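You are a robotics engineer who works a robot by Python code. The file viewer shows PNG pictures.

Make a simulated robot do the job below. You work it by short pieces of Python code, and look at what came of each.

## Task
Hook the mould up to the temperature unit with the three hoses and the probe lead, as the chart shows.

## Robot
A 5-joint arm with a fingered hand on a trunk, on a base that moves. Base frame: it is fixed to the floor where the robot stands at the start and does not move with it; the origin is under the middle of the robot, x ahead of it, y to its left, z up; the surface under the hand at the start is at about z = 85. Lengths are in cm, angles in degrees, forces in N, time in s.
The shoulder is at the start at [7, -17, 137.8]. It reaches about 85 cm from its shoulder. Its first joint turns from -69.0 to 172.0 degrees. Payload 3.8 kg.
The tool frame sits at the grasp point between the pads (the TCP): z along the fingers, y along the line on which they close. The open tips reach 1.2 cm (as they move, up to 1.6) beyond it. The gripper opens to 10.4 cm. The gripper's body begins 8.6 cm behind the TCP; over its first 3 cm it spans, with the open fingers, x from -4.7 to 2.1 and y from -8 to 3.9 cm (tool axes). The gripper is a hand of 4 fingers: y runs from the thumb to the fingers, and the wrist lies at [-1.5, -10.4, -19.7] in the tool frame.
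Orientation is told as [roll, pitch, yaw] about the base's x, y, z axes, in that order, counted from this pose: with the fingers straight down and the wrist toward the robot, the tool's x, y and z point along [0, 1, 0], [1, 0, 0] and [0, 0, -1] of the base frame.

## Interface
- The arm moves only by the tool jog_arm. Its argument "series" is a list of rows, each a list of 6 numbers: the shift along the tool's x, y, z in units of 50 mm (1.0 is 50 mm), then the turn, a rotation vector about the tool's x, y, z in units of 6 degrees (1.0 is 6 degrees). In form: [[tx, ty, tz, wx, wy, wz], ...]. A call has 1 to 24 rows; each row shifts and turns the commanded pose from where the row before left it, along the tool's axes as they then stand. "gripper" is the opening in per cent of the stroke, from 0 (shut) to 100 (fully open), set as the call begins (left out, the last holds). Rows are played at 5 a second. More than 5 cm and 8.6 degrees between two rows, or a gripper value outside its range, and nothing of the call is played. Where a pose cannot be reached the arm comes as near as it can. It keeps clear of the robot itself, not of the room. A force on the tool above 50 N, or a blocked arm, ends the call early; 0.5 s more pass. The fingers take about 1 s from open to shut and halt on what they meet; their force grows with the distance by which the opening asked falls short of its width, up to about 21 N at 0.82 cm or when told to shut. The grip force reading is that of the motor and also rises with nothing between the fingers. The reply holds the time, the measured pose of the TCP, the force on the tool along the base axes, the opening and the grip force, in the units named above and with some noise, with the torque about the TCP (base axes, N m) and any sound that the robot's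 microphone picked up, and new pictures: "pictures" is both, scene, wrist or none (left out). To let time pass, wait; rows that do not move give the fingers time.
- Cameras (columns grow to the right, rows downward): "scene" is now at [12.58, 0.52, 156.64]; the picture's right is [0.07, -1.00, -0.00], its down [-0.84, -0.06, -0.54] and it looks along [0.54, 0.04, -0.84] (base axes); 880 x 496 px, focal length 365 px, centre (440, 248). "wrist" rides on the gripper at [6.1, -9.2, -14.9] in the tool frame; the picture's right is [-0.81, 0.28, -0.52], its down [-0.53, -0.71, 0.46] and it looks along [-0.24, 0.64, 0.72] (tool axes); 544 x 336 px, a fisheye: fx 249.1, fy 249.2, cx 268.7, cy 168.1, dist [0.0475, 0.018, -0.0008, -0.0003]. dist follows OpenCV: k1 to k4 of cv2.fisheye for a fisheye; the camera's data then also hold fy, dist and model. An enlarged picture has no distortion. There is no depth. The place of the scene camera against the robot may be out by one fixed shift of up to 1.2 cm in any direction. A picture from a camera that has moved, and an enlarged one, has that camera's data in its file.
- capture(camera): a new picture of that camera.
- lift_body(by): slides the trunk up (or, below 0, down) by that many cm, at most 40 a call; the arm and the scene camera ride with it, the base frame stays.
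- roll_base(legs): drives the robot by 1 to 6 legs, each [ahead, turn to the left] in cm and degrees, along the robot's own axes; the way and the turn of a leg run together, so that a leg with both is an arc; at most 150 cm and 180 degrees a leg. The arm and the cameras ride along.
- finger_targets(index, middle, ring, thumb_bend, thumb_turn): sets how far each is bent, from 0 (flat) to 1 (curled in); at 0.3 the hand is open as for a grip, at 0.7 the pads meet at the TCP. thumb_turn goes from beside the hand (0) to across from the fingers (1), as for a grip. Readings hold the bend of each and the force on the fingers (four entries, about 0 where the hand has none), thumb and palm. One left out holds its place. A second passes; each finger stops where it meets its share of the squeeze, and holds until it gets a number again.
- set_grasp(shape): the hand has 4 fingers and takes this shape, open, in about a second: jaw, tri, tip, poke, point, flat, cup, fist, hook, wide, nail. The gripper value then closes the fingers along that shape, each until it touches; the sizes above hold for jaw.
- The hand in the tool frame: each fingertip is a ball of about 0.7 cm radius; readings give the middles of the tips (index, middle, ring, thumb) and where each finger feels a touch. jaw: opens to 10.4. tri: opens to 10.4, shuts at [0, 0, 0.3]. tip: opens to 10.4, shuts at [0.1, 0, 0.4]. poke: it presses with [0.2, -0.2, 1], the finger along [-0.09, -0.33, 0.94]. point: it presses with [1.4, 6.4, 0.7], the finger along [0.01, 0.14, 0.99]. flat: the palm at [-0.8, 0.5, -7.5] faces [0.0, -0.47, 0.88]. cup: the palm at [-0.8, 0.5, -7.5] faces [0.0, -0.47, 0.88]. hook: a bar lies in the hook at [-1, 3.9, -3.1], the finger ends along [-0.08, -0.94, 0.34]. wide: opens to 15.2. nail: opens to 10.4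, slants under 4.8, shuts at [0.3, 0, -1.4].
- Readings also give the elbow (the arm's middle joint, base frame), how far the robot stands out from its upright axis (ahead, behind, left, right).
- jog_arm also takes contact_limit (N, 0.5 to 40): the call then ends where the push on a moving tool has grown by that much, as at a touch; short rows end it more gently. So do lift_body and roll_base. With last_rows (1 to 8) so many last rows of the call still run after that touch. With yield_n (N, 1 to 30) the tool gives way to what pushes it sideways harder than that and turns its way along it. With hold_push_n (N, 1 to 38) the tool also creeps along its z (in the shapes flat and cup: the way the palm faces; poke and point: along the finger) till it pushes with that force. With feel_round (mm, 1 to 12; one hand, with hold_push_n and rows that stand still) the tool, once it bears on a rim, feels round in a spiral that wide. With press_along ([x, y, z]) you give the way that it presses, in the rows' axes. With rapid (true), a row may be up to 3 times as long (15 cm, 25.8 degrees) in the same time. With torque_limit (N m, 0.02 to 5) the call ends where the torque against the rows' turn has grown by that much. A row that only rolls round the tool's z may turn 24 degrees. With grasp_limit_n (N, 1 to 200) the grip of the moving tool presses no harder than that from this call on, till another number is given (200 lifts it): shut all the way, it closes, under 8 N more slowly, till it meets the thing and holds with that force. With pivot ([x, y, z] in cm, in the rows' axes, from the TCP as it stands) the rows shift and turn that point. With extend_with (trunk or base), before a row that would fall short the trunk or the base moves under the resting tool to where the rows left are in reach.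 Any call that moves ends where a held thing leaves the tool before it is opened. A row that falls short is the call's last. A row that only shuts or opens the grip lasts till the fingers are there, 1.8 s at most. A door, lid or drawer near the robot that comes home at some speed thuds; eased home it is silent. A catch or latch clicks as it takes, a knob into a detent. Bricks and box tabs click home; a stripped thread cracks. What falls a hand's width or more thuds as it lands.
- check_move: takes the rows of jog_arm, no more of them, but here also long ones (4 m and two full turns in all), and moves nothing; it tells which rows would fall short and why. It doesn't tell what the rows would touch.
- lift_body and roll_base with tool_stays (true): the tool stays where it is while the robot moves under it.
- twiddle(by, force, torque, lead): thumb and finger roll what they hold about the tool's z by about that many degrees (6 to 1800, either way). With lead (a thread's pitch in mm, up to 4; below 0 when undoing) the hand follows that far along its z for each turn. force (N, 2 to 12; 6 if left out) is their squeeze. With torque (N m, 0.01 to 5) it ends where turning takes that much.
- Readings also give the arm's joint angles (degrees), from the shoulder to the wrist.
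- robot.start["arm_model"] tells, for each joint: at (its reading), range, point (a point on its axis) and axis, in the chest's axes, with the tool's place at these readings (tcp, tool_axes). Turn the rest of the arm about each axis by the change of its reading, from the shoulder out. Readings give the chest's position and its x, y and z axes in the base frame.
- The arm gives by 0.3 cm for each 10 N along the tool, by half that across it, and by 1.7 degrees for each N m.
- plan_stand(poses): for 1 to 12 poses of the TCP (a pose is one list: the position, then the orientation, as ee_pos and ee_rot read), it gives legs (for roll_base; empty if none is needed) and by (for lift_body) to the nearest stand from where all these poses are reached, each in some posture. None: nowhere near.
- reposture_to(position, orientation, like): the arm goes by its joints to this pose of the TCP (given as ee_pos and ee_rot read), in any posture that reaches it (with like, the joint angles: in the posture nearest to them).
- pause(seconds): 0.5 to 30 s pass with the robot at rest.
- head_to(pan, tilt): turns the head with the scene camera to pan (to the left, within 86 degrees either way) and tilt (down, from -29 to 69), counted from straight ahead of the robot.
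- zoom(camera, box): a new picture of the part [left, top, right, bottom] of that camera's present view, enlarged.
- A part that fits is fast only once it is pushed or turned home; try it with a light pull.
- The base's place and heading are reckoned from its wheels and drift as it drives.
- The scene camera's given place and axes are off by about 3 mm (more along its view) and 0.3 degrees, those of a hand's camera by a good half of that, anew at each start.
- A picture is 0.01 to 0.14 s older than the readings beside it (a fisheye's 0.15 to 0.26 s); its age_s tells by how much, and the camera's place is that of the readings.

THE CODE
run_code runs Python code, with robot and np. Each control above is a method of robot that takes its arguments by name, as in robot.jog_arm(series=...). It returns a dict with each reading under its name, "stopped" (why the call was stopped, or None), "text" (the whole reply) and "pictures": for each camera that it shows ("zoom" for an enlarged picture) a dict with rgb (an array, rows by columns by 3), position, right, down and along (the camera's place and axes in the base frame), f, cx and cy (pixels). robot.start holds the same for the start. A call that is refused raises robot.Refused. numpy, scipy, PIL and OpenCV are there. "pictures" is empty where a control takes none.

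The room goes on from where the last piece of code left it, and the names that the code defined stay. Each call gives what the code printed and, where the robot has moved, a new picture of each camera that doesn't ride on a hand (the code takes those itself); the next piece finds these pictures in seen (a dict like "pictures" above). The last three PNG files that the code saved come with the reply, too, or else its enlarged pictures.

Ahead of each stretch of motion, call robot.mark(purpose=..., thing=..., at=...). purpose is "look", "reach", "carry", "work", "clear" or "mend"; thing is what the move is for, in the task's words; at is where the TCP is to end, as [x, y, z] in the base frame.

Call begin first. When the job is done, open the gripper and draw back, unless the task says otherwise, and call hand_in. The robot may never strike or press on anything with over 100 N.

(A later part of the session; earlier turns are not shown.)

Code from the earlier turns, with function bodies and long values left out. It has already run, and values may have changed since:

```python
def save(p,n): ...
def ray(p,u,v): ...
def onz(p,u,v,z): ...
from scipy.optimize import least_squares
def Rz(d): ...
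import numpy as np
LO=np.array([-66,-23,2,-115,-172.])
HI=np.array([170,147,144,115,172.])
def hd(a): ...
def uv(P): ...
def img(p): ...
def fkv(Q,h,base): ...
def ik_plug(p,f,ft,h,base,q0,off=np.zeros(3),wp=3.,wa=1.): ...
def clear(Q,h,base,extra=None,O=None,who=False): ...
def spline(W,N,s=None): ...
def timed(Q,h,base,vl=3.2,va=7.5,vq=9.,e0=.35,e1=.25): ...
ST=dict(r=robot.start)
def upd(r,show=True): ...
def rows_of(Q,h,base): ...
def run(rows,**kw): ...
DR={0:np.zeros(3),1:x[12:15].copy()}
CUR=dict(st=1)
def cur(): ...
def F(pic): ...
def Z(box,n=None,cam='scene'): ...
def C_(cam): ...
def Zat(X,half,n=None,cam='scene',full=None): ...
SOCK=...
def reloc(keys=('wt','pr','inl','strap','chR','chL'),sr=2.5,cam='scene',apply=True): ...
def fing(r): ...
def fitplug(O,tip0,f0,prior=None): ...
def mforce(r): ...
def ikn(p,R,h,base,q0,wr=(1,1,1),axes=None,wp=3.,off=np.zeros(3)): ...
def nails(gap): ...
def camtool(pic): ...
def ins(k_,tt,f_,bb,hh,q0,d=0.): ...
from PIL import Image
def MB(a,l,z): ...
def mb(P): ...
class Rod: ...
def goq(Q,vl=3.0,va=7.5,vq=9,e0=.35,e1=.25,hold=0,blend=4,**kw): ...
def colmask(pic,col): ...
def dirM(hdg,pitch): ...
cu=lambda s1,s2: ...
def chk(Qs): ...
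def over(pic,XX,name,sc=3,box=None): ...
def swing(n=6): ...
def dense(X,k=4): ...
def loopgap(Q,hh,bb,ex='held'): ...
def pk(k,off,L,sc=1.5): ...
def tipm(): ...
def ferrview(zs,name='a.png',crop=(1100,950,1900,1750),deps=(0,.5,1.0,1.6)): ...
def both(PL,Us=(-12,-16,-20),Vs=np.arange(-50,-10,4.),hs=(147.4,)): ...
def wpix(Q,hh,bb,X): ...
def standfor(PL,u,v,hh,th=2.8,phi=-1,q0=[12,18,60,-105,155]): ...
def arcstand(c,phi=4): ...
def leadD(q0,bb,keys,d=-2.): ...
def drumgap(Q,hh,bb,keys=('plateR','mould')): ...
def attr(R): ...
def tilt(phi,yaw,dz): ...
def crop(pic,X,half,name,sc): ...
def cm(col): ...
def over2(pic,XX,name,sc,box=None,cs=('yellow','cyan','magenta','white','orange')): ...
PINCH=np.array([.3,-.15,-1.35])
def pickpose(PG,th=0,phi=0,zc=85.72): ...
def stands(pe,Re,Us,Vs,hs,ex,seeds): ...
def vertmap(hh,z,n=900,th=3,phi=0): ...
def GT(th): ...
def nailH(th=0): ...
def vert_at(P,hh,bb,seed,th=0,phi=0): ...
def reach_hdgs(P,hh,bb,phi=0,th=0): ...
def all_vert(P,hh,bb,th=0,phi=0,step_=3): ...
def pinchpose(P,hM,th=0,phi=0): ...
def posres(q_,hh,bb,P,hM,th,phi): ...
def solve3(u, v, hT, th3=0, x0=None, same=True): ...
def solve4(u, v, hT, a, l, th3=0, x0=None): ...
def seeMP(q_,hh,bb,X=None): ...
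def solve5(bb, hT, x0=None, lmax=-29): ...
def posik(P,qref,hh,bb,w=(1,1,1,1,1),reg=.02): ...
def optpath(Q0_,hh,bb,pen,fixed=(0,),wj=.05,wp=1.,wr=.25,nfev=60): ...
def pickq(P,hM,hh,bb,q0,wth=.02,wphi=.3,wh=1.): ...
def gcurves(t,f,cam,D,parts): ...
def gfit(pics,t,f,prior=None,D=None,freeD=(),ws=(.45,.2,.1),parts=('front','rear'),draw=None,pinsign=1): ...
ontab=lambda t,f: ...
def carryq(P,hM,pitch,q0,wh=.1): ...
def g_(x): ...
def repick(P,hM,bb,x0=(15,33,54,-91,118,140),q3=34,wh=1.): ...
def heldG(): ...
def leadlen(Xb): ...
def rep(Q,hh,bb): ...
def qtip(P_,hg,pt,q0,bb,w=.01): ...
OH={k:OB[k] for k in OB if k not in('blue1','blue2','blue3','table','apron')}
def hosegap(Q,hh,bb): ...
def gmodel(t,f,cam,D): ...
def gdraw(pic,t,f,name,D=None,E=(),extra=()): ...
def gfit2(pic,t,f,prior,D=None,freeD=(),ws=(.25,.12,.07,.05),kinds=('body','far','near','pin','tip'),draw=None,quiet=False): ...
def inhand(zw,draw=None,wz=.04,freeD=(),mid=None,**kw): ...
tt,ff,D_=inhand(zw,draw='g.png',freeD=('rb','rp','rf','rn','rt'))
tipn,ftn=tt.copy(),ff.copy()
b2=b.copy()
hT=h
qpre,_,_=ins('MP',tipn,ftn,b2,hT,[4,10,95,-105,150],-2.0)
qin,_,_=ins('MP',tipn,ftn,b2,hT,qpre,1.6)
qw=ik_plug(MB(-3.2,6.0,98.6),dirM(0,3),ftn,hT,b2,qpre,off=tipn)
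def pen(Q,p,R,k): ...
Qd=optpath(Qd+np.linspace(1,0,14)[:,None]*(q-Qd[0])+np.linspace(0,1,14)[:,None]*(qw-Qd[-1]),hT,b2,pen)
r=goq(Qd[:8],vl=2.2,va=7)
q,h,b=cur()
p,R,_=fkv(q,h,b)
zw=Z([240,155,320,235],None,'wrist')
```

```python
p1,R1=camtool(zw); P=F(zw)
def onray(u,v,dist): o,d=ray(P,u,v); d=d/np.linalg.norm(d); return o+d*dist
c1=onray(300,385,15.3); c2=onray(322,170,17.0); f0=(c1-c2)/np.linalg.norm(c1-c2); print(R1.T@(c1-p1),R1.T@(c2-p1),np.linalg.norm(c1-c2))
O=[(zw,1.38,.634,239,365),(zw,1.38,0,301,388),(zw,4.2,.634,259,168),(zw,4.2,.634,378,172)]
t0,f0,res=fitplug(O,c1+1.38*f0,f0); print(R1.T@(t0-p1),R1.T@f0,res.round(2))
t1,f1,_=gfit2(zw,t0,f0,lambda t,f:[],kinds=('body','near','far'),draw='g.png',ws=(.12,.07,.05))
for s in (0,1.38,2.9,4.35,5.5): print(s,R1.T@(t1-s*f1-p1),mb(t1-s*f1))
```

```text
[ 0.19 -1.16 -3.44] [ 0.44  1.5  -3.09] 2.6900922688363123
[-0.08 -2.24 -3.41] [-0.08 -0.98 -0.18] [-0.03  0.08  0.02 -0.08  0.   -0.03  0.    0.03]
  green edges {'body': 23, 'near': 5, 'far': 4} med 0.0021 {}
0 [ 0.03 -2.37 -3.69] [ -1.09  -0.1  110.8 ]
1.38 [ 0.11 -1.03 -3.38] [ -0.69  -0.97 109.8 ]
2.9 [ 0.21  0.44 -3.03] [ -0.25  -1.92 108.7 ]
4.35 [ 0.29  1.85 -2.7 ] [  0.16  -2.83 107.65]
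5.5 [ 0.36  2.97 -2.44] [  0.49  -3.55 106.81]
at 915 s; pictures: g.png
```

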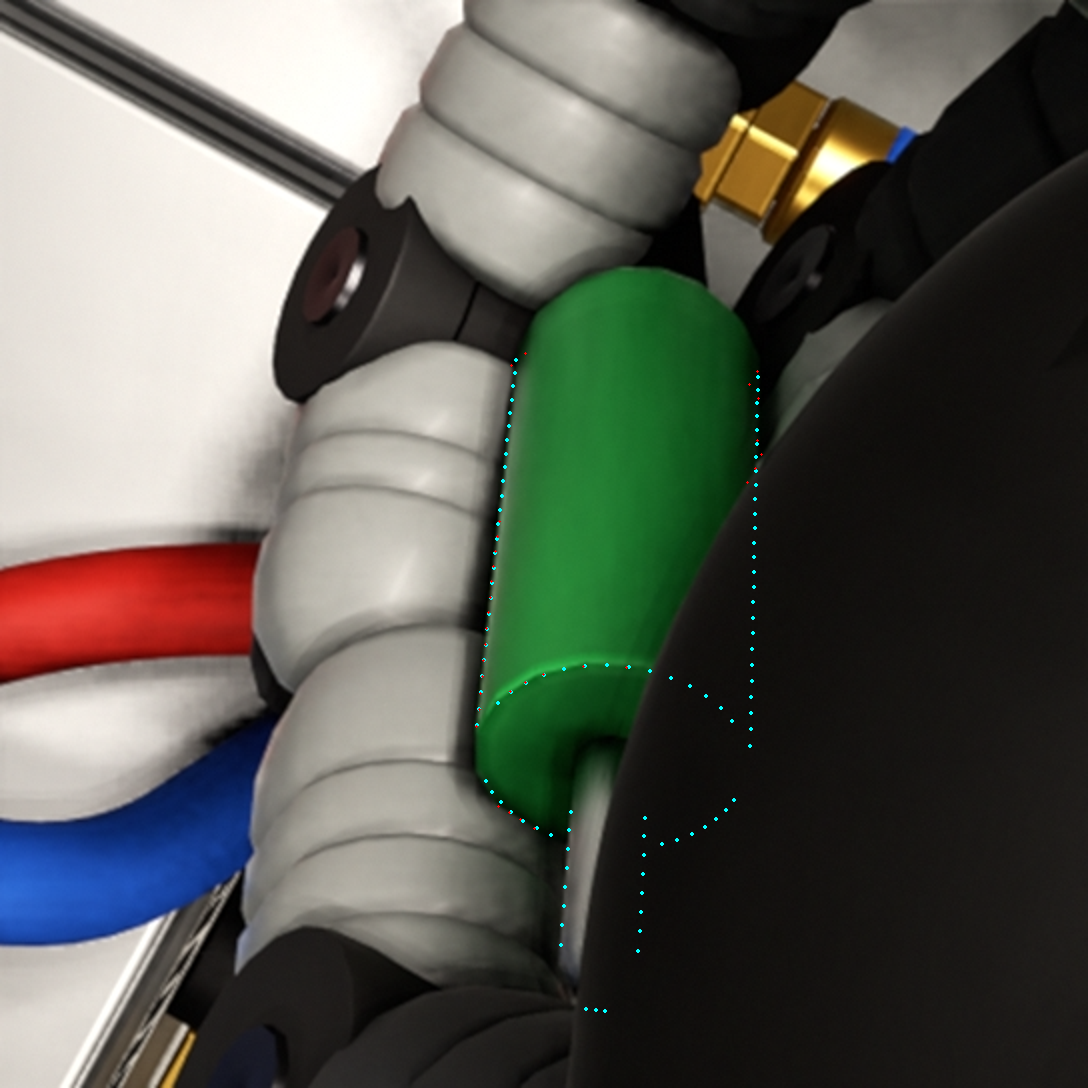

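```python
def nudge(d,n=3,hold=2,dR=None,**kw):
    """shift the TCP by d (world), turning the hand as little as the arm allows"""
    q,h,b=cur(); p,R,_=fkv(q,h,b); Q=[q]
    for w in np.linspace(0,1,n+1)[1:]: Q.append(ikn(p+w*np.array(d),R,h,b,Q[-1],wr=(.1,.1,.1)))
    return run(rows_of(np.array(Q),h,b)+[[0]*6]*hold,**kw)
q,h,b=cur(); p,R,_=fkv(q,h,b); dC=MB(18.1,-17,103.4)-p; dC/=np.linalg.norm(dC)
robot.mark(purpose='mend',thing='probe lead plug',at=list(MB(8,-9,105)))
r=nudge(.8*dC); fing(r); print(np.linalg.norm(mforce(r)))
Z([210,120,350,260],'w.png','wrist');
```

```text
t 916.5 stop None pos [27.27, -4.8, 106.54] rot [26.7, 36.1, -48.1] F [2.3, -0.6, -0.3] gap 0.01 gf 8.8 q [  -7.1   19.4  125.3 -108.   159.7] base [ -2.12 -45.73  91.45] h 148.3
    ['mean force: [1.97, -0.22, -0.71]', 'touch: [[0.17, 2.21, -2.01], [-0.6, 1.81, -2.69], -, -]', "joints allow a turn about the tool's z of: [0.0, 0.0]"]
   tips [[0.49, 0.4, -1.26], [-0.84, -0.26, -5.85], [-2.47, -0.43, -6.45], [0.27, -0.66, -1.59]] ff [14.7, 14.0, 0.0, 0.0, 0.2, 0.0] bend [0.76, 1.0, 1.0, 0.51, 1.0]
2.1055640574439902
at 916 s; pictures: scene, w.png
```

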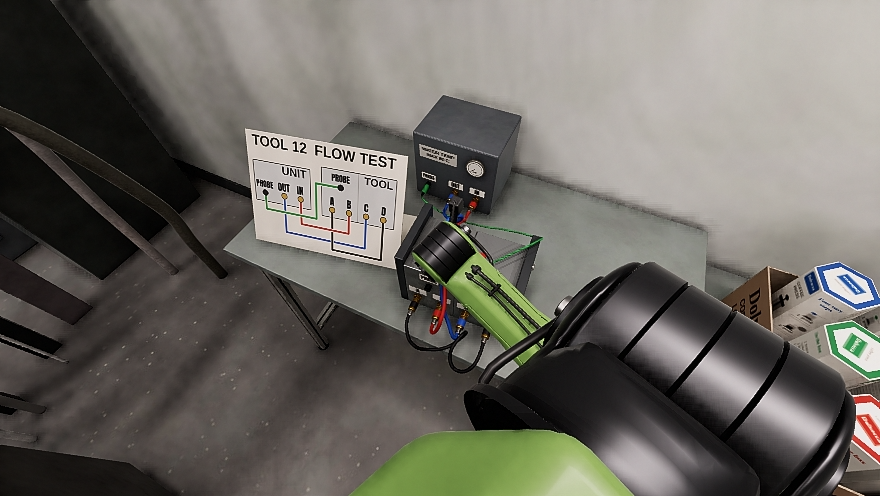

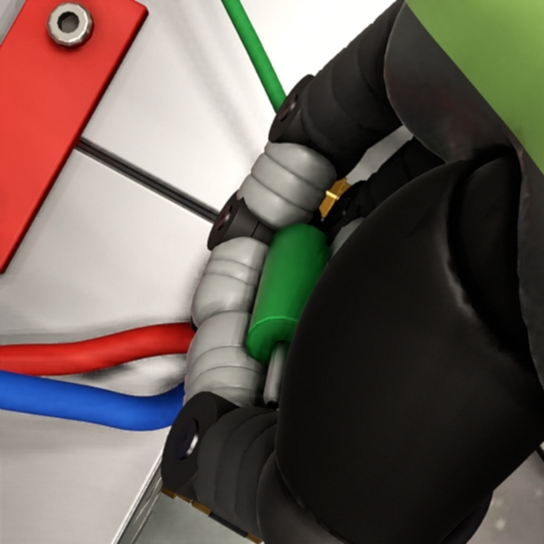

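```python
q,h,b=cur()
zw=Z([235,160,320,245],None,'wrist'); p1,R1=camtool(zw); P=F(zw); save(zw,'w0.png'); img(zw).resize((1088,1088),Image.BICUBIC).save('w.png')
def repick2(P,hM,bb,x0,q3=32):
    def g(x):
        p,R,_=fkv(x[:5],x[5],bb); a=attr(R); dh=(a[0]-22.9-hM+180)%360-180
        return np.r_[3*(p+R@PINCH-P),dh,.5*a[2],.1*a[1],.5*max(q3-x[2],0),.5*max(-110-x[3],0),.5*max(-62-x[0],0)]
    r=least_squares(g,np.array(x0,float),bounds=(np.r_[LO+2,105],np.r_[HI-2,148.5])); p,R,_=fkv(r.x[:5],r.x[5],bb); a=attr(R); a[0]=(a[0]-22.9)%360
    return r.x,a.round(1),np.abs(p+R@PINCH-P).max().round(2)
for a,l in ((2,-26),(6,-28),(10,-28),(16,-30)):
    print((a,l))
    for hM in (60,80,140,160,180,195,210):
        x,a_,e_=repick2(MB(a,l,85.72),hM,b,(-50,70,70,20,90,140)); print('   ',hM,x.round(0),a_,e_,{k:v[0] for k,v in clear(x[:5],x[5],b,nails(3),O=OH,who=True).items() if v[0]<3})
```

```text
(2, -26)
    60 [-45.  46. 120. -86. 122. 136.] [60. -0. -0.] 0.0 {}
    80 [-62.  69. 129. -77. 131. 131.] [80.  -1.7  0.1] 0.0 {}
    140 [-46.  42.  85.  -6.  51. 147.] [140.   0.   0.] 0.0 {}
    160 [-57.  57.  93.   3.  50. 141.] [160.  -0.   0.] 0.0 {}
    180 [-62.  67.  94.  13.  42. 138.] [180.   -2.1  -0.1] 0.0 {}
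    195 [-63.  68.  94.  16.  25. 138.] [194.9 -10.7  -0.3] 0.01 {}
    210 [-64.  68.  93.  21.   9. 138.] [209.9 -19.3  -0.2] 0.02 {}
(6, -28)
    60 [-41.  44. 105. -74. 119. 140.] [60. -0. -0.] 0.0 {'mould': 1.5, 'plateR': -0.3}
    80 [-62.  69. 118. -66. 132. 134.] [80.  -0.9  0. ] 0.0 {}
    140 [-47.  49.  82.  -1.  57. 145.] [140.  -0.   0.] 0.0 {}
    160 [-56.  61.  85.  11.  54. 141.] [160.  -0.  -0.] 0.0 {}
    180 [-62.  71.  85.  22.  46. 138.] [180.   -0.6  -0. ] 0.0 {}
    195 [-63.  71.  85.  25.  30. 137.] [194.9  -9.1  -0.3] 0.01 {}
    210 [-63.  72.  84.  30.  13. 137.] [209.9 -17.6  -0.3] 0.02 {}
(10, -28)
    60 [-33.  41.  91. -66. 112. 144.] [60.  0. -0.] 0.0 {'mould': 1.4, 'plateR': -0.6}
    80 [-47.  55. 102. -56. 113. 139.] [80. -0.  0.] 0.0 {'plateR': 1.8}
    140 [-49.  56.  81.   1.  65. 142.] [140.  -0.  -0.] 0.0 {}
    160 [-56.  66.  81.  15.  59. 139.] [160.  -0.  -0.] 0.0 {}
    180 [-61.  75.  79.  29.  51. 136.] [180.   0.  -0.] 0.0 {}
    195 [-63.  77.  78.  33.  37. 135.] [195.   -6.3  -0.3] 0.01 {}
    210 [-63.  77.  78.  37.  20. 135.] [209.9 -14.6  -0.3] 0.02 {}
(16, -30)
    60 [-22.  39.  67. -50. 106. 148.] [60.   1.5 -0.3] 0.01 {'plateR': 1.7}
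    80 [-28.  43.  70. -37.  94. 148.] [80.  0. -0.] 0.0 {}
    140 [-50.  64.  73.   9.  73. 139.] [140.   0.   0.] 0.0 {}
    160 [-55.  71.  70.  25.  65. 136.] [160.  -0.   0.] 0.0 {}
    180 [-60.  79.  66.  41.  55. 133.] [180.  -0.  -0.] 0.0 {}
    195 [-62.  83.  65.  48.  44. 131.] [195.   -3.4  -0.2] 0.0 {}
    210 [-63.  83.  64.  52.  27. 131.] [209.9 -11.6  -0.4] 0.01 {}
at 916 s; pictures: w0.png, w.png
```

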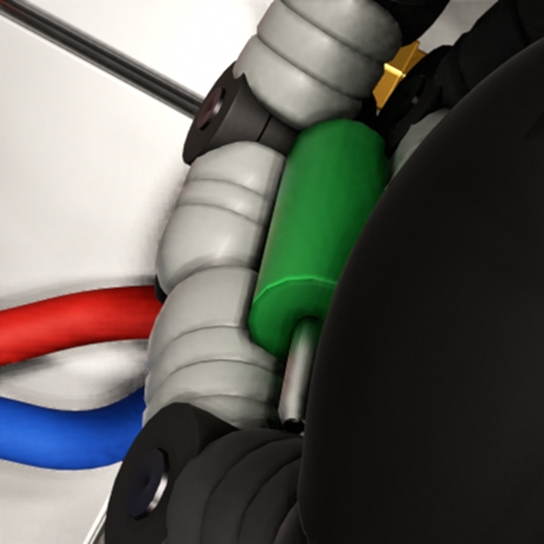

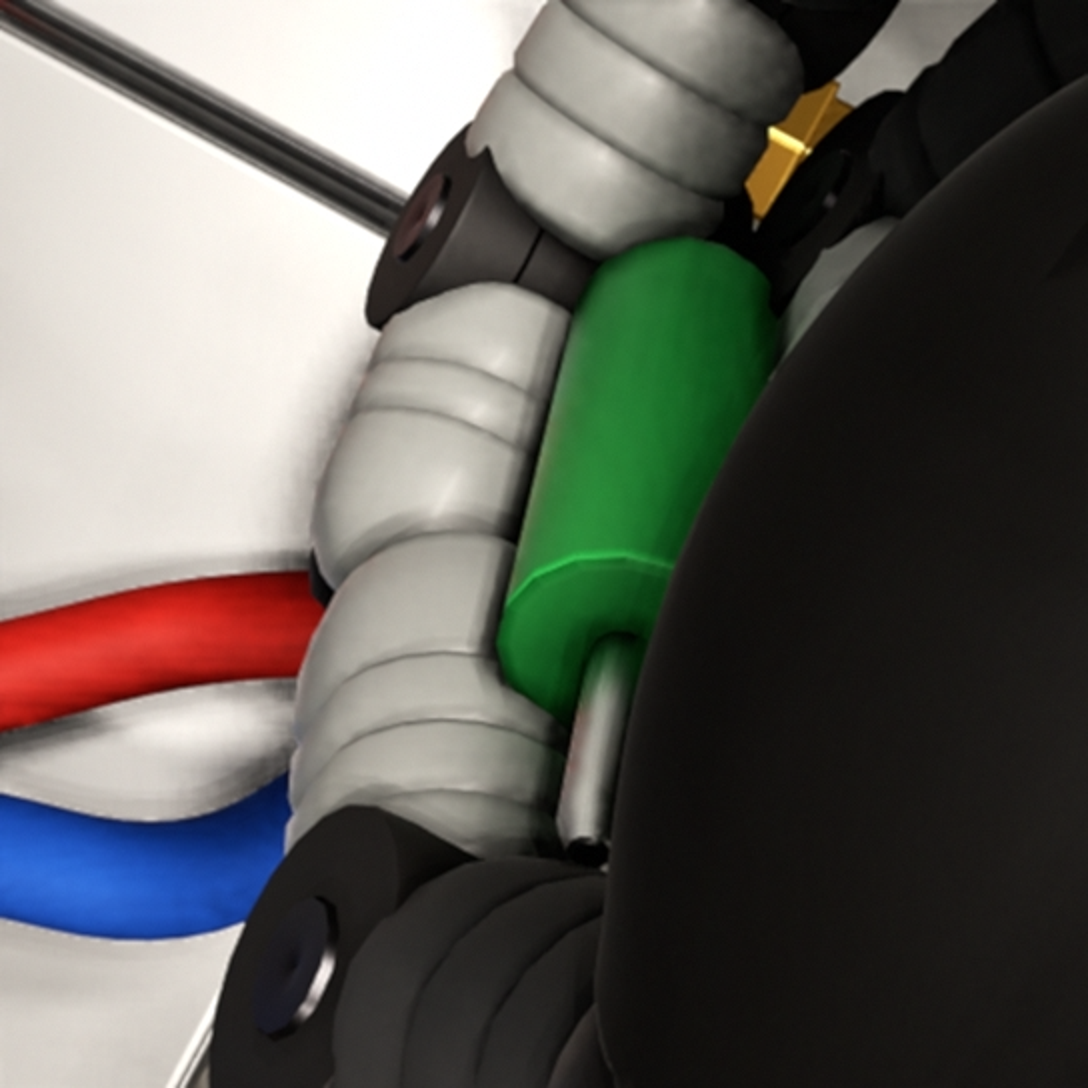

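```python
c1=onray(302,322,15.6); c2=onray(340,160,17.4); f0=(c1-c2)/np.linalg.norm(c1-c2)
O=[(zw,1.38,.634,250,318),(zw,0,0,292,426),(zw,1.38,0,303,326),(zw,4.15,.634,293,138),(zw,4.15,.634,389,165)]
t0,f0,res=fitplug(O,c1+1.38*f0,f0); print(R1.T@(t0-p1),R1.T@f0,res.round(2))
t1,f1,_=gfit2(zw,t0,f0,lambda t,f:[],kinds=('body','near','far','pin'),draw='g.png',ws=(.09,.06,.05))
tW,fW=R1.T@(t1-p1),R1.T@f1; print(tW,fW,tW-2.9*fW,tW-5.5*fW)
PL=MB(2,-29,85.72)
x,a_,e_=repick2(PL,66,b,(-50,50,110,-70,120,138)); ql=x[:5]; hl=x[5]; print(x,a_,e_)
CT=MB(18.1,-17,103.4); exW=(np.vstack([nails(.3)[0],tW-5.5*fW]),np.r_[nails(.3)[1],.4])
keys=np.array([mb(fkv(q,h,b)[0]),(5,-9,107.5),(8,-21,108),(7,-33,103.5),mb(fkv(ql,h,b)[0])]); KP=np.array([MB(*k_) for k_ in spline(keys,15)])
def pen(Q,p,R,k):
    return np.r_[.6*(p-KP).ravel(),2*np.maximum(3.2-clear(Q,h,b,exW,O=OH),0),2*np.maximum(np.linalg.norm(p+R@(tW-5.5*fW)-CT,axis=1)[1:]-22,0),np.maximum(Q[:,4]-164,0)]
Qm=optpath(np.linspace(q,ql,15),h,b,pen)
def rep2(Q,hh,bb):
    for x in Q:
        p,R,_=fkv(x,hh,bb); f=R@fW; print(x.round(0),mb(p).round(1),(attr(R)-[22.9,0,0]).round(0),'plug hdg %.0f pitch %.0f'%(np.degrees(np.arctan2(f[1],f[0]))-22.9,np.degrees(np.arcsin(f[2]))),'to corner %.1f'%np.linalg.norm(p+R@(tW-5.5*fW)-CT),{k:v[0] for k,v in clear(x,hh,bb,exW,O=OH,who=True).items() if v[0]<4})
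rep2(Qm,h,b); Qt=timed(Qm,h,b); print(len(Qt),chk(Qt[:25]))
```

```text
[-0.7  -1.25 -1.72] [-0.02 -0.99 -0.12] [ 0.02 -0.04 -0.06  0.03  0.04 -0.   -0.02  0.05  0.01 -0.04]
  green edges {'body': 11, 'near': 3, 'far': 4, 'pin': 16} med 0.0099 {}
[-0.6  -1.32 -1.91] [ 0.02 -0.98 -0.21] [-0.67  1.51 -1.29] [-0.73  4.05 -0.74]
[-56.39  56.06 121.98 -78.28 130.24 134.51] [66. -0.  0.] 0.0
[  -7.   19.  125. -108.  160.] [  1.   -0.4 106.3] [-4. 21. 39.] plug hdg 109 pitch 47 to corner 21.7 {'mould': 2.5}
[ -10.   24.  127. -109.  157.] [  2.3  -3.2 106.8] [ 1. 25. 34.] plug hdg 113 pitch 42 to corner 18.7 {'mould': 3.2}
[ -13.   29.  128. -109.  155.] [  3.6  -5.9 107.2] [ 7. 27. 28.] plug hdg 117 pitch 36 to corner 16.0 {'mould': 3.9}
[ -16.   34.  129. -109.  153.] [  4.8  -8.7 107.5] [13. 29. 22.] plug hdg 120 pitch 30 to corner 13.7 {'plateR': 3.5}
[ -20.   39.  130. -109.  152.] [  5.8 -11.5 107.8] [20. 29. 15.] plug hdg 123 pitch 24 to corner 12.0 {'plateR': 3.4}
[ -25.   44.  131. -109.  151.] [  6.7 -14.5 108. ] [26. 29.  8.] plug hdg 125 pitch 18 to corner 11.2 {}
[ -30.   49.  131. -108.  151.] [  7.4 -17.7 108.1] [33. 27.  1.] plug hdg 127 pitch 12 to corner 11.5 {}
[ -36.   54.  130. -107.  152.] [  7.9 -21.  107.8] [38. 24. -6.] plug hdg 129 pitch 6 to corner 12.7 {}
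[ -43.   58.  129. -105.  152.] [  8.2 -24.3 107.2] [ 43.  20. -11.] plug hdg 132 pitch 2 to corner 14.6 {}
[ -48.   61.  128. -103.  152.] [  8.2 -27.4 106.3] [ 46.  15. -14.] plug hdg 134 pitch -2 to corner 16.6 {}
[ -53.   63.  126. -100.  151.] [  7.8 -29.8 105.1] [ 50.  10. -15.] plug hdg 138 pitch -3 to corner 18.3 {}
[-57.  63. 125. -95. 148.] [  6.9 -31.3 103.7] [ 53.   6. -14.] plug hdg 141 pitch -2 to corner 19.4 {}
[-58.  62. 124. -90. 144.] [  5.6 -31.5 101.9] [ 57.   3. -11.] plug hdg 145 pitch 2 to corner 19.8 {}
[-58.  60. 123. -84. 138.] [  3.9 -30.7 100.1] [61.  1. -6.] plug hdg 150 pitch 7 to corner 19.8 {}
[-56.  56. 122. -78. 130.] [  2.  -29.3  98.2] [66. -0.  0.] plug hdg 155 pitch 12 to corner 19.9 {}
17 every row is in reach
at 916 s; pictures: scene, g.png
```

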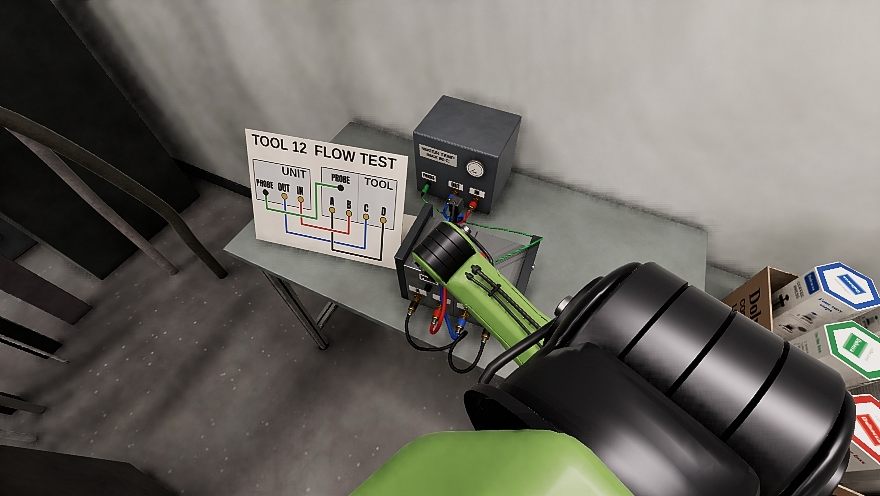

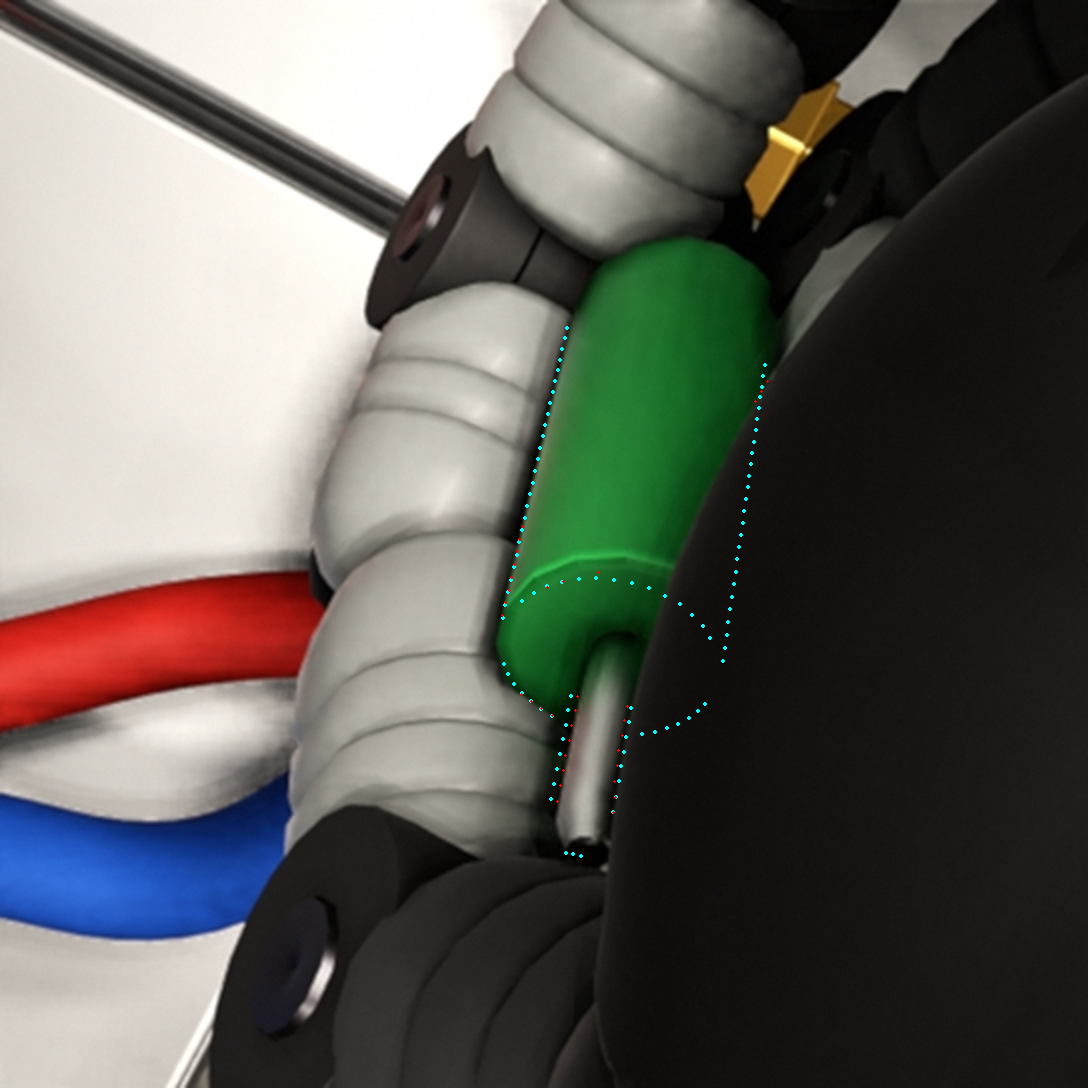

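```python
robot.mark(purpose='mend',thing='probe lead plug',at=list(fkv(ql,hl,b)[0]))
r=goq(Qm,vl=2.4,va=6.5,hold=1); fing(r)
w=C_('wrist'); img(w).resize((1088,672),Image.LANCZOS).save('w.png'); Zat(MB(14,-14,100),50,'s.png');
```

```text
t 921.0 stop None pos [42.35, -29.75, 98.45] rot [0.0, 0.0, 5.6] F [-0.1, -0.6, -0.8] gap 0.01 gf 10.0 q [-57.2  56.6 122.7 -78.7 131.3] base [ -2.2  -45.7   91.45] h 148.49
    ['touch: [[-0.02, 1.77, -1.97], [-0.52, 1.37, -2.92], -, -]', "joints allow a turn about the tool's z of: [0.0, 0.0]"]
   tips [[0.33, 0.4, -1.27], [-0.76, -0.18, -6.04], [-2.52, -0.41, -6.58], [0.2, -0.59, -1.53]] ff [5.5, 9.9, 0.1, 0.1, 0.1, 0.0] bend [0.76, 1.0, 1.0, 0.51, 1.0]
at 921 s; pictures: scene, w.png, s.png
```

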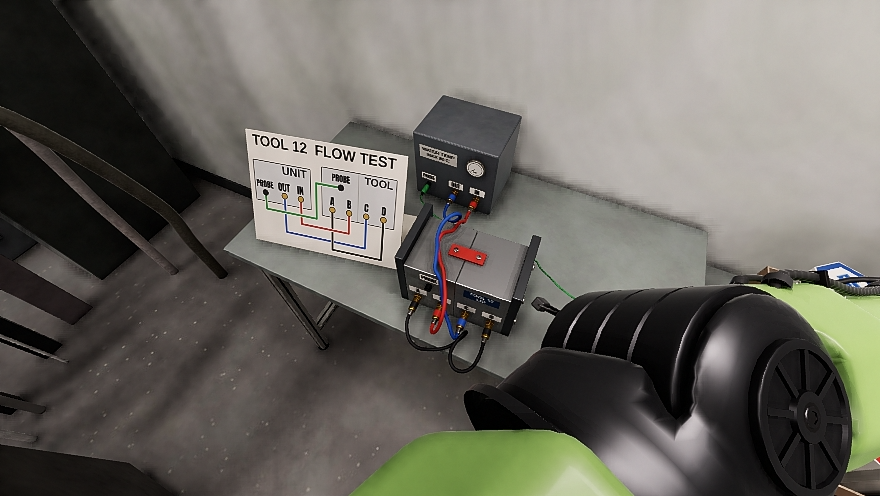

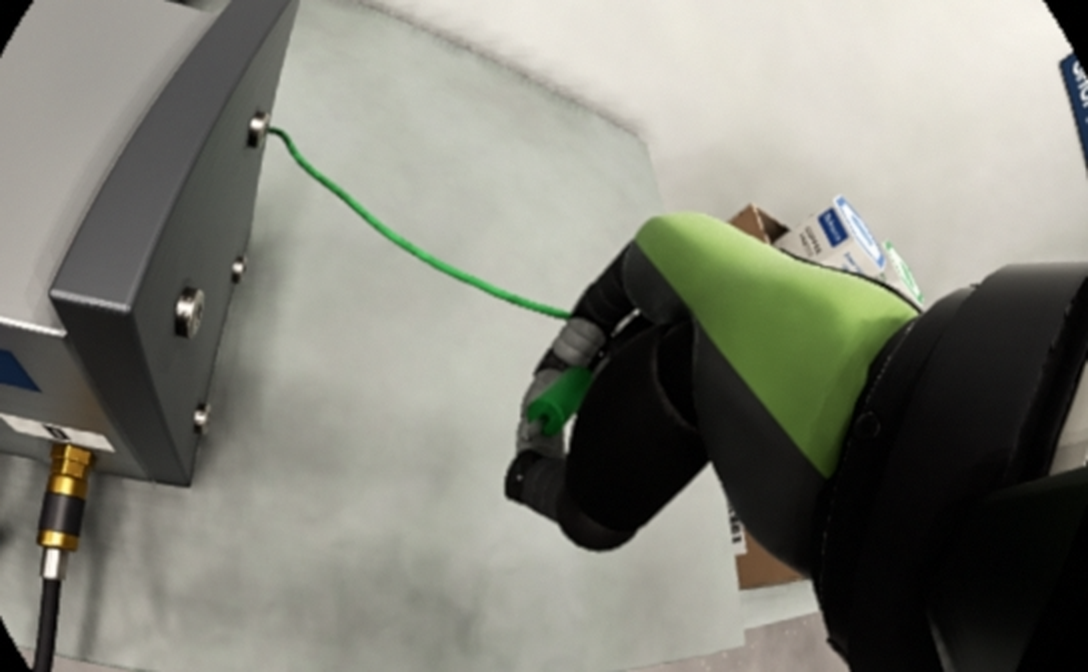

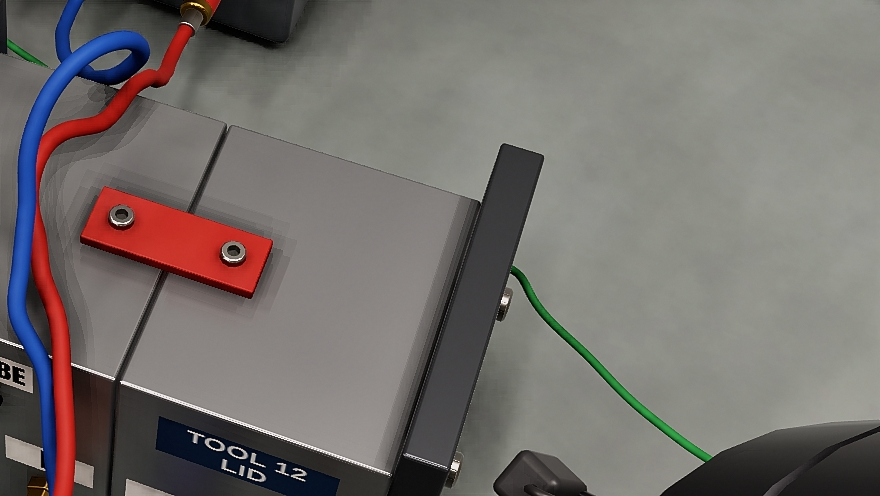

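```python
q,h,b=cur(); p,R,_=fkv(q,h,b); print(mb(p),ST['r']['ee_pos'])
Z([235,160,320,245],'w0.png','wrist')
r=upd(robot.lift_body(by=float(84.9-ST['r']['ee_pos'][2]))); fing(r)
w=C_('wrist'); img(w).resize((1088,672),Image.LANCZOS).save('w.png'); Z([225,150,330,255],'g.png','wrist');
```

```text
[  1.72 -29.45  98.59] [42.35, -29.75, 98.45]
t 923.1 stop None pos [42.42, -29.69, 84.96] rot [-0.1, 0.0, 5.6] F [0.4, 0.4, 0.9] gap 0.01 gf 10.2 q [-57.1  56.6 122.5 -78.5 131.1] base [ -2.26 -45.7   91.45] h 135.04
    ['touch: [[-0.08, 1.72, -2.0], [-0.56, 1.44, -2.89], -, -]']
   tips [[0.33, 0.4, -1.27], [-0.76, -0.18, -6.04], [-2.52, -0.41, -6.58], [0.2, -0.59, -1.53]] ff [4.9, 8.7, 0.1, 0.1, 0.0, 0.0] bend [0.76, 1.0, 1.0, 0.51, 1.0]
at 923 s; pictures: scene, w0.png, w.png, g.png
```

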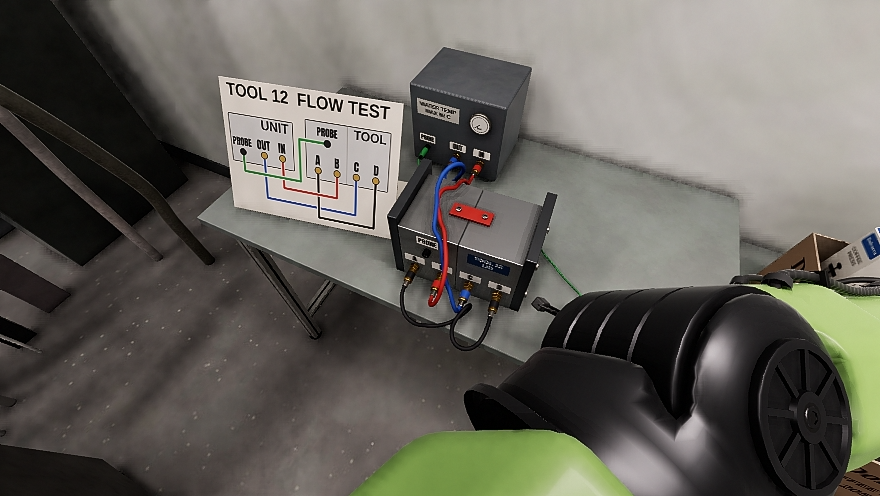

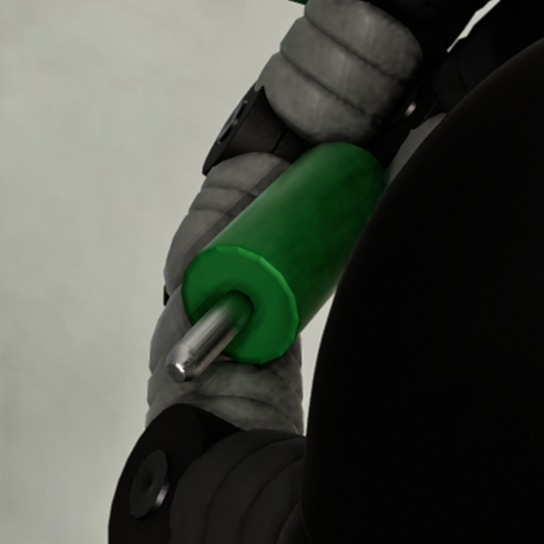

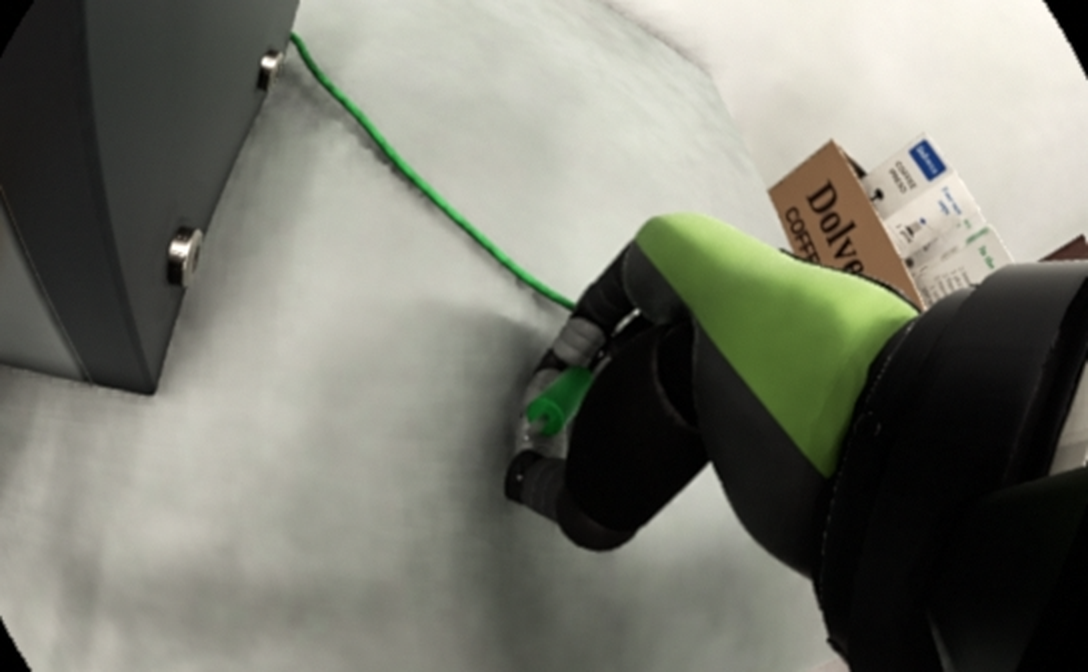

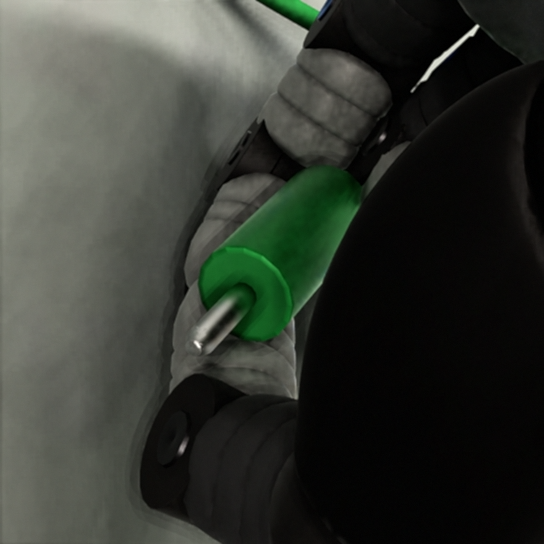

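```python
r=run([[0]*6]*5,gripper=44); fing(r)
w=C_('wrist'); img(w).resize((1088,672),Image.LANCZOS).save('w.png'); Z([195,120,360,285],'g.png','wrist');
```

```text
t 924.9 stop None pos [42.45, -29.68, 84.92] rot [-0.1, 0.0, 5.6] F [0.4, -0.3, -0.8] gap 4.67 gf 0.1 q [-57.1  56.5 122.4 -78.5 131.1] base [ -2.24 -45.69  91.45] h 135.04
    ['mean force: [0.01, -0.11, -0.06]', "joints allow a turn about the tool's z of: [0.0, 0.0]"]
   tips [[0.12, 2.98, -1.46], [-0.9, -0.4, -4.61], [-2.48, -0.74, -5.47], [0.04, -3.0, -1.4]] ff [0.1, 0.0, 0.0, 0.1, 0.0, 0.0] bend [0.61, 0.93, 0.95, 0.39, 1.0]
at 925 s; pictures: scene, w.png, g.png
```

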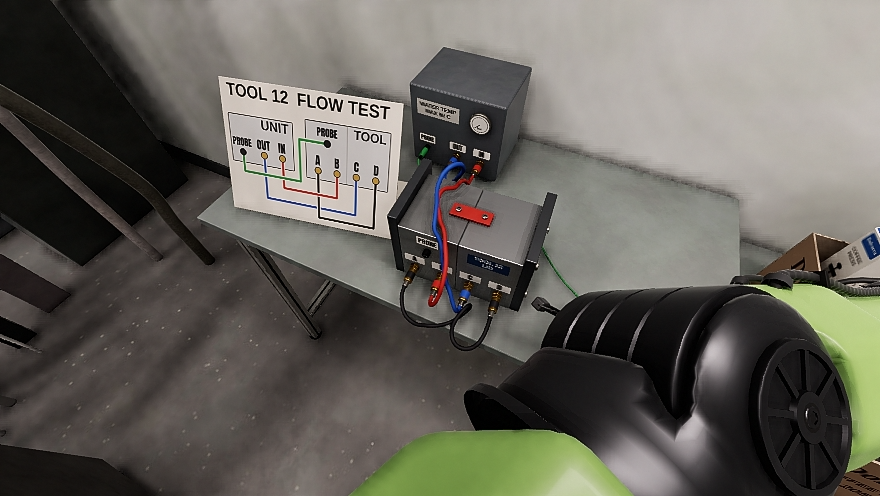

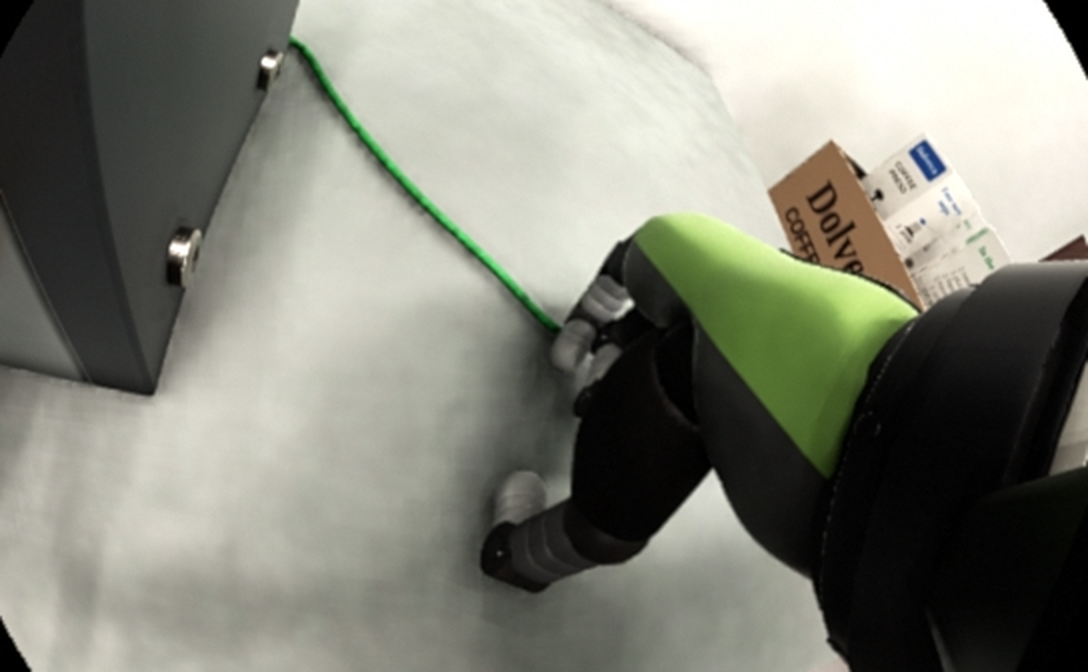

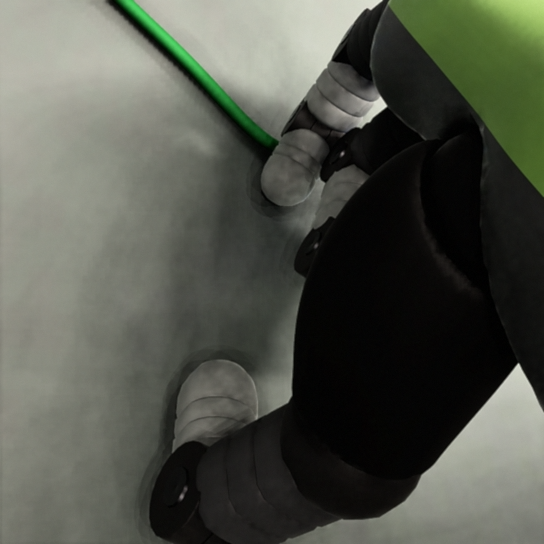

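```python
q,h,b=cur(); robot.mark(purpose='clear',thing='probe lead plug',at=list(fkv(q,h+9,b)[0]))
r=upd(robot.lift_body(by=9))
w=C_('wrist'); img(w).resize((1088,672),Image.LANCZOS).save('w.png'); Z([170,130,370,330],'g.png','wrist');
```

```text
t 926.5 stop None pos [42.55, -29.78, 93.83] rot [-0.1, 0.0, 5.5] F [-0.1, 0.7, -0.8] gap 4.67 gf 0.0 q [-57.   56.4 122.4 -78.5 130.9] base [ -2.08 -45.61  91.45] h 143.9
at 927 s; pictures: scene, w.png, g.png
```

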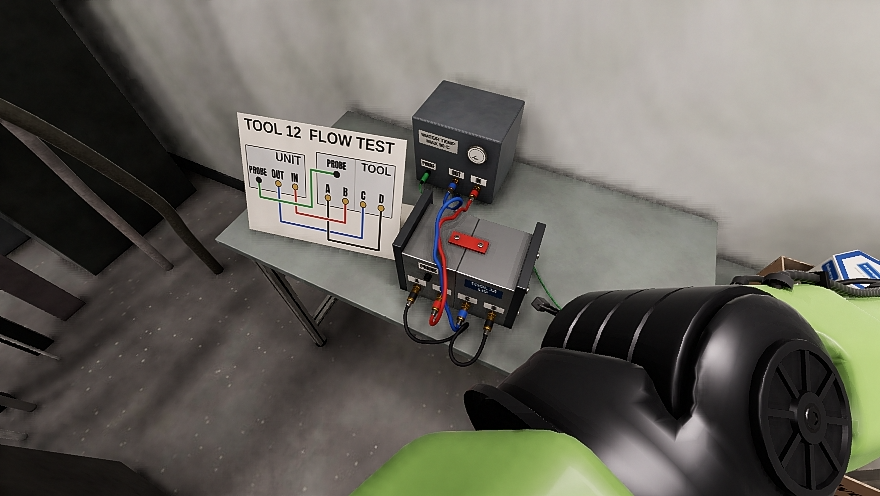

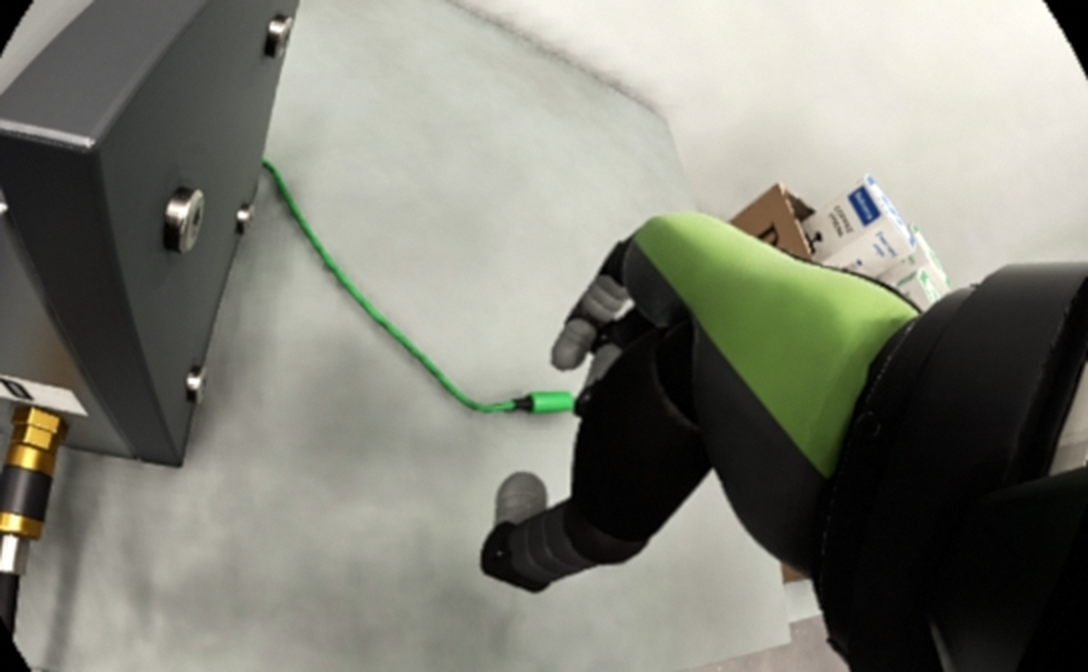

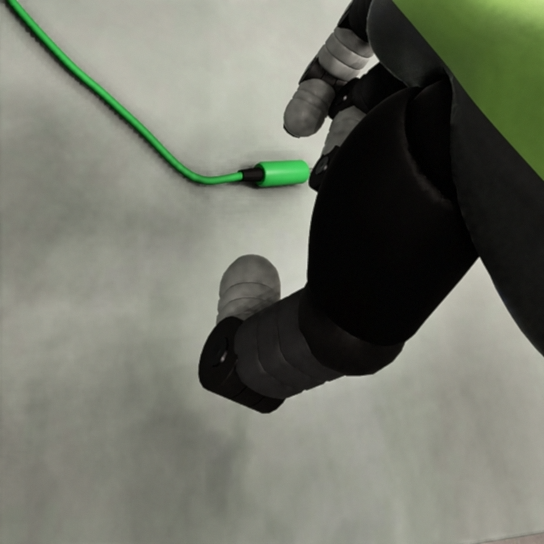

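```python
zw=Z([235,165,305,235],None,'wrist'); save(zw,'w0.png'); P=F(zw)
m=colmask(zw,'green'); from scipy.ndimage import binary_opening,label
mo=binary_opening(m,iterations=18); ys,xs=np.nonzero(mo); c=np.array([xs.mean(),ys.mean()]); u_,s_,vt=np.linalg.svd(np.c_[xs,ys]-c,full_matrices=False); d=vt[0]*np.sign(vt[0][0])
C1=onz(P,*c,85.70); C2=onz(P,*(c+30*d),85.70); f0=(C2-C1)/np.linalg.norm(C2-C1)
t_,f_,_=gfit([zw],C1+2.87*f0,f0,ontab,draw='g.png',ws=(.3,.15,.1),parts=('rear',)); hP=np.degrees(np.arctan2(f_[1],f_[0]))-22.9; Pc=np.r_[(t_-2.87*f_)[:2],85.72]; print(mb(Pc),hP,uv(Pc))
w=C_('wrist'); print([mb(onz(F(w),u/2,v/2,85.25)).round(1).tolist() for u,v in ((510,406),(485,408),(462,397),(420,357),(370,310),(330,265))])
```

```text
green edges {'body': 42, 'front': 0, 'rear': 3, 'pin': 0, 'tip': 0} med 0.010 {}
[  7.23 -36.88  85.72] -78.68083940952356 [ 33.19 -55.69]
[[6.7, -33.7, 85.2], [6.3, -32.1, 85.2], [6.8, -30.7, 85.2], [8.8, -28.1, 85.2], [11.1, -25.0, 85.2], [13.5, -22.4, 85.2]]
at 927 s; pictures: w0.png, g.png
```

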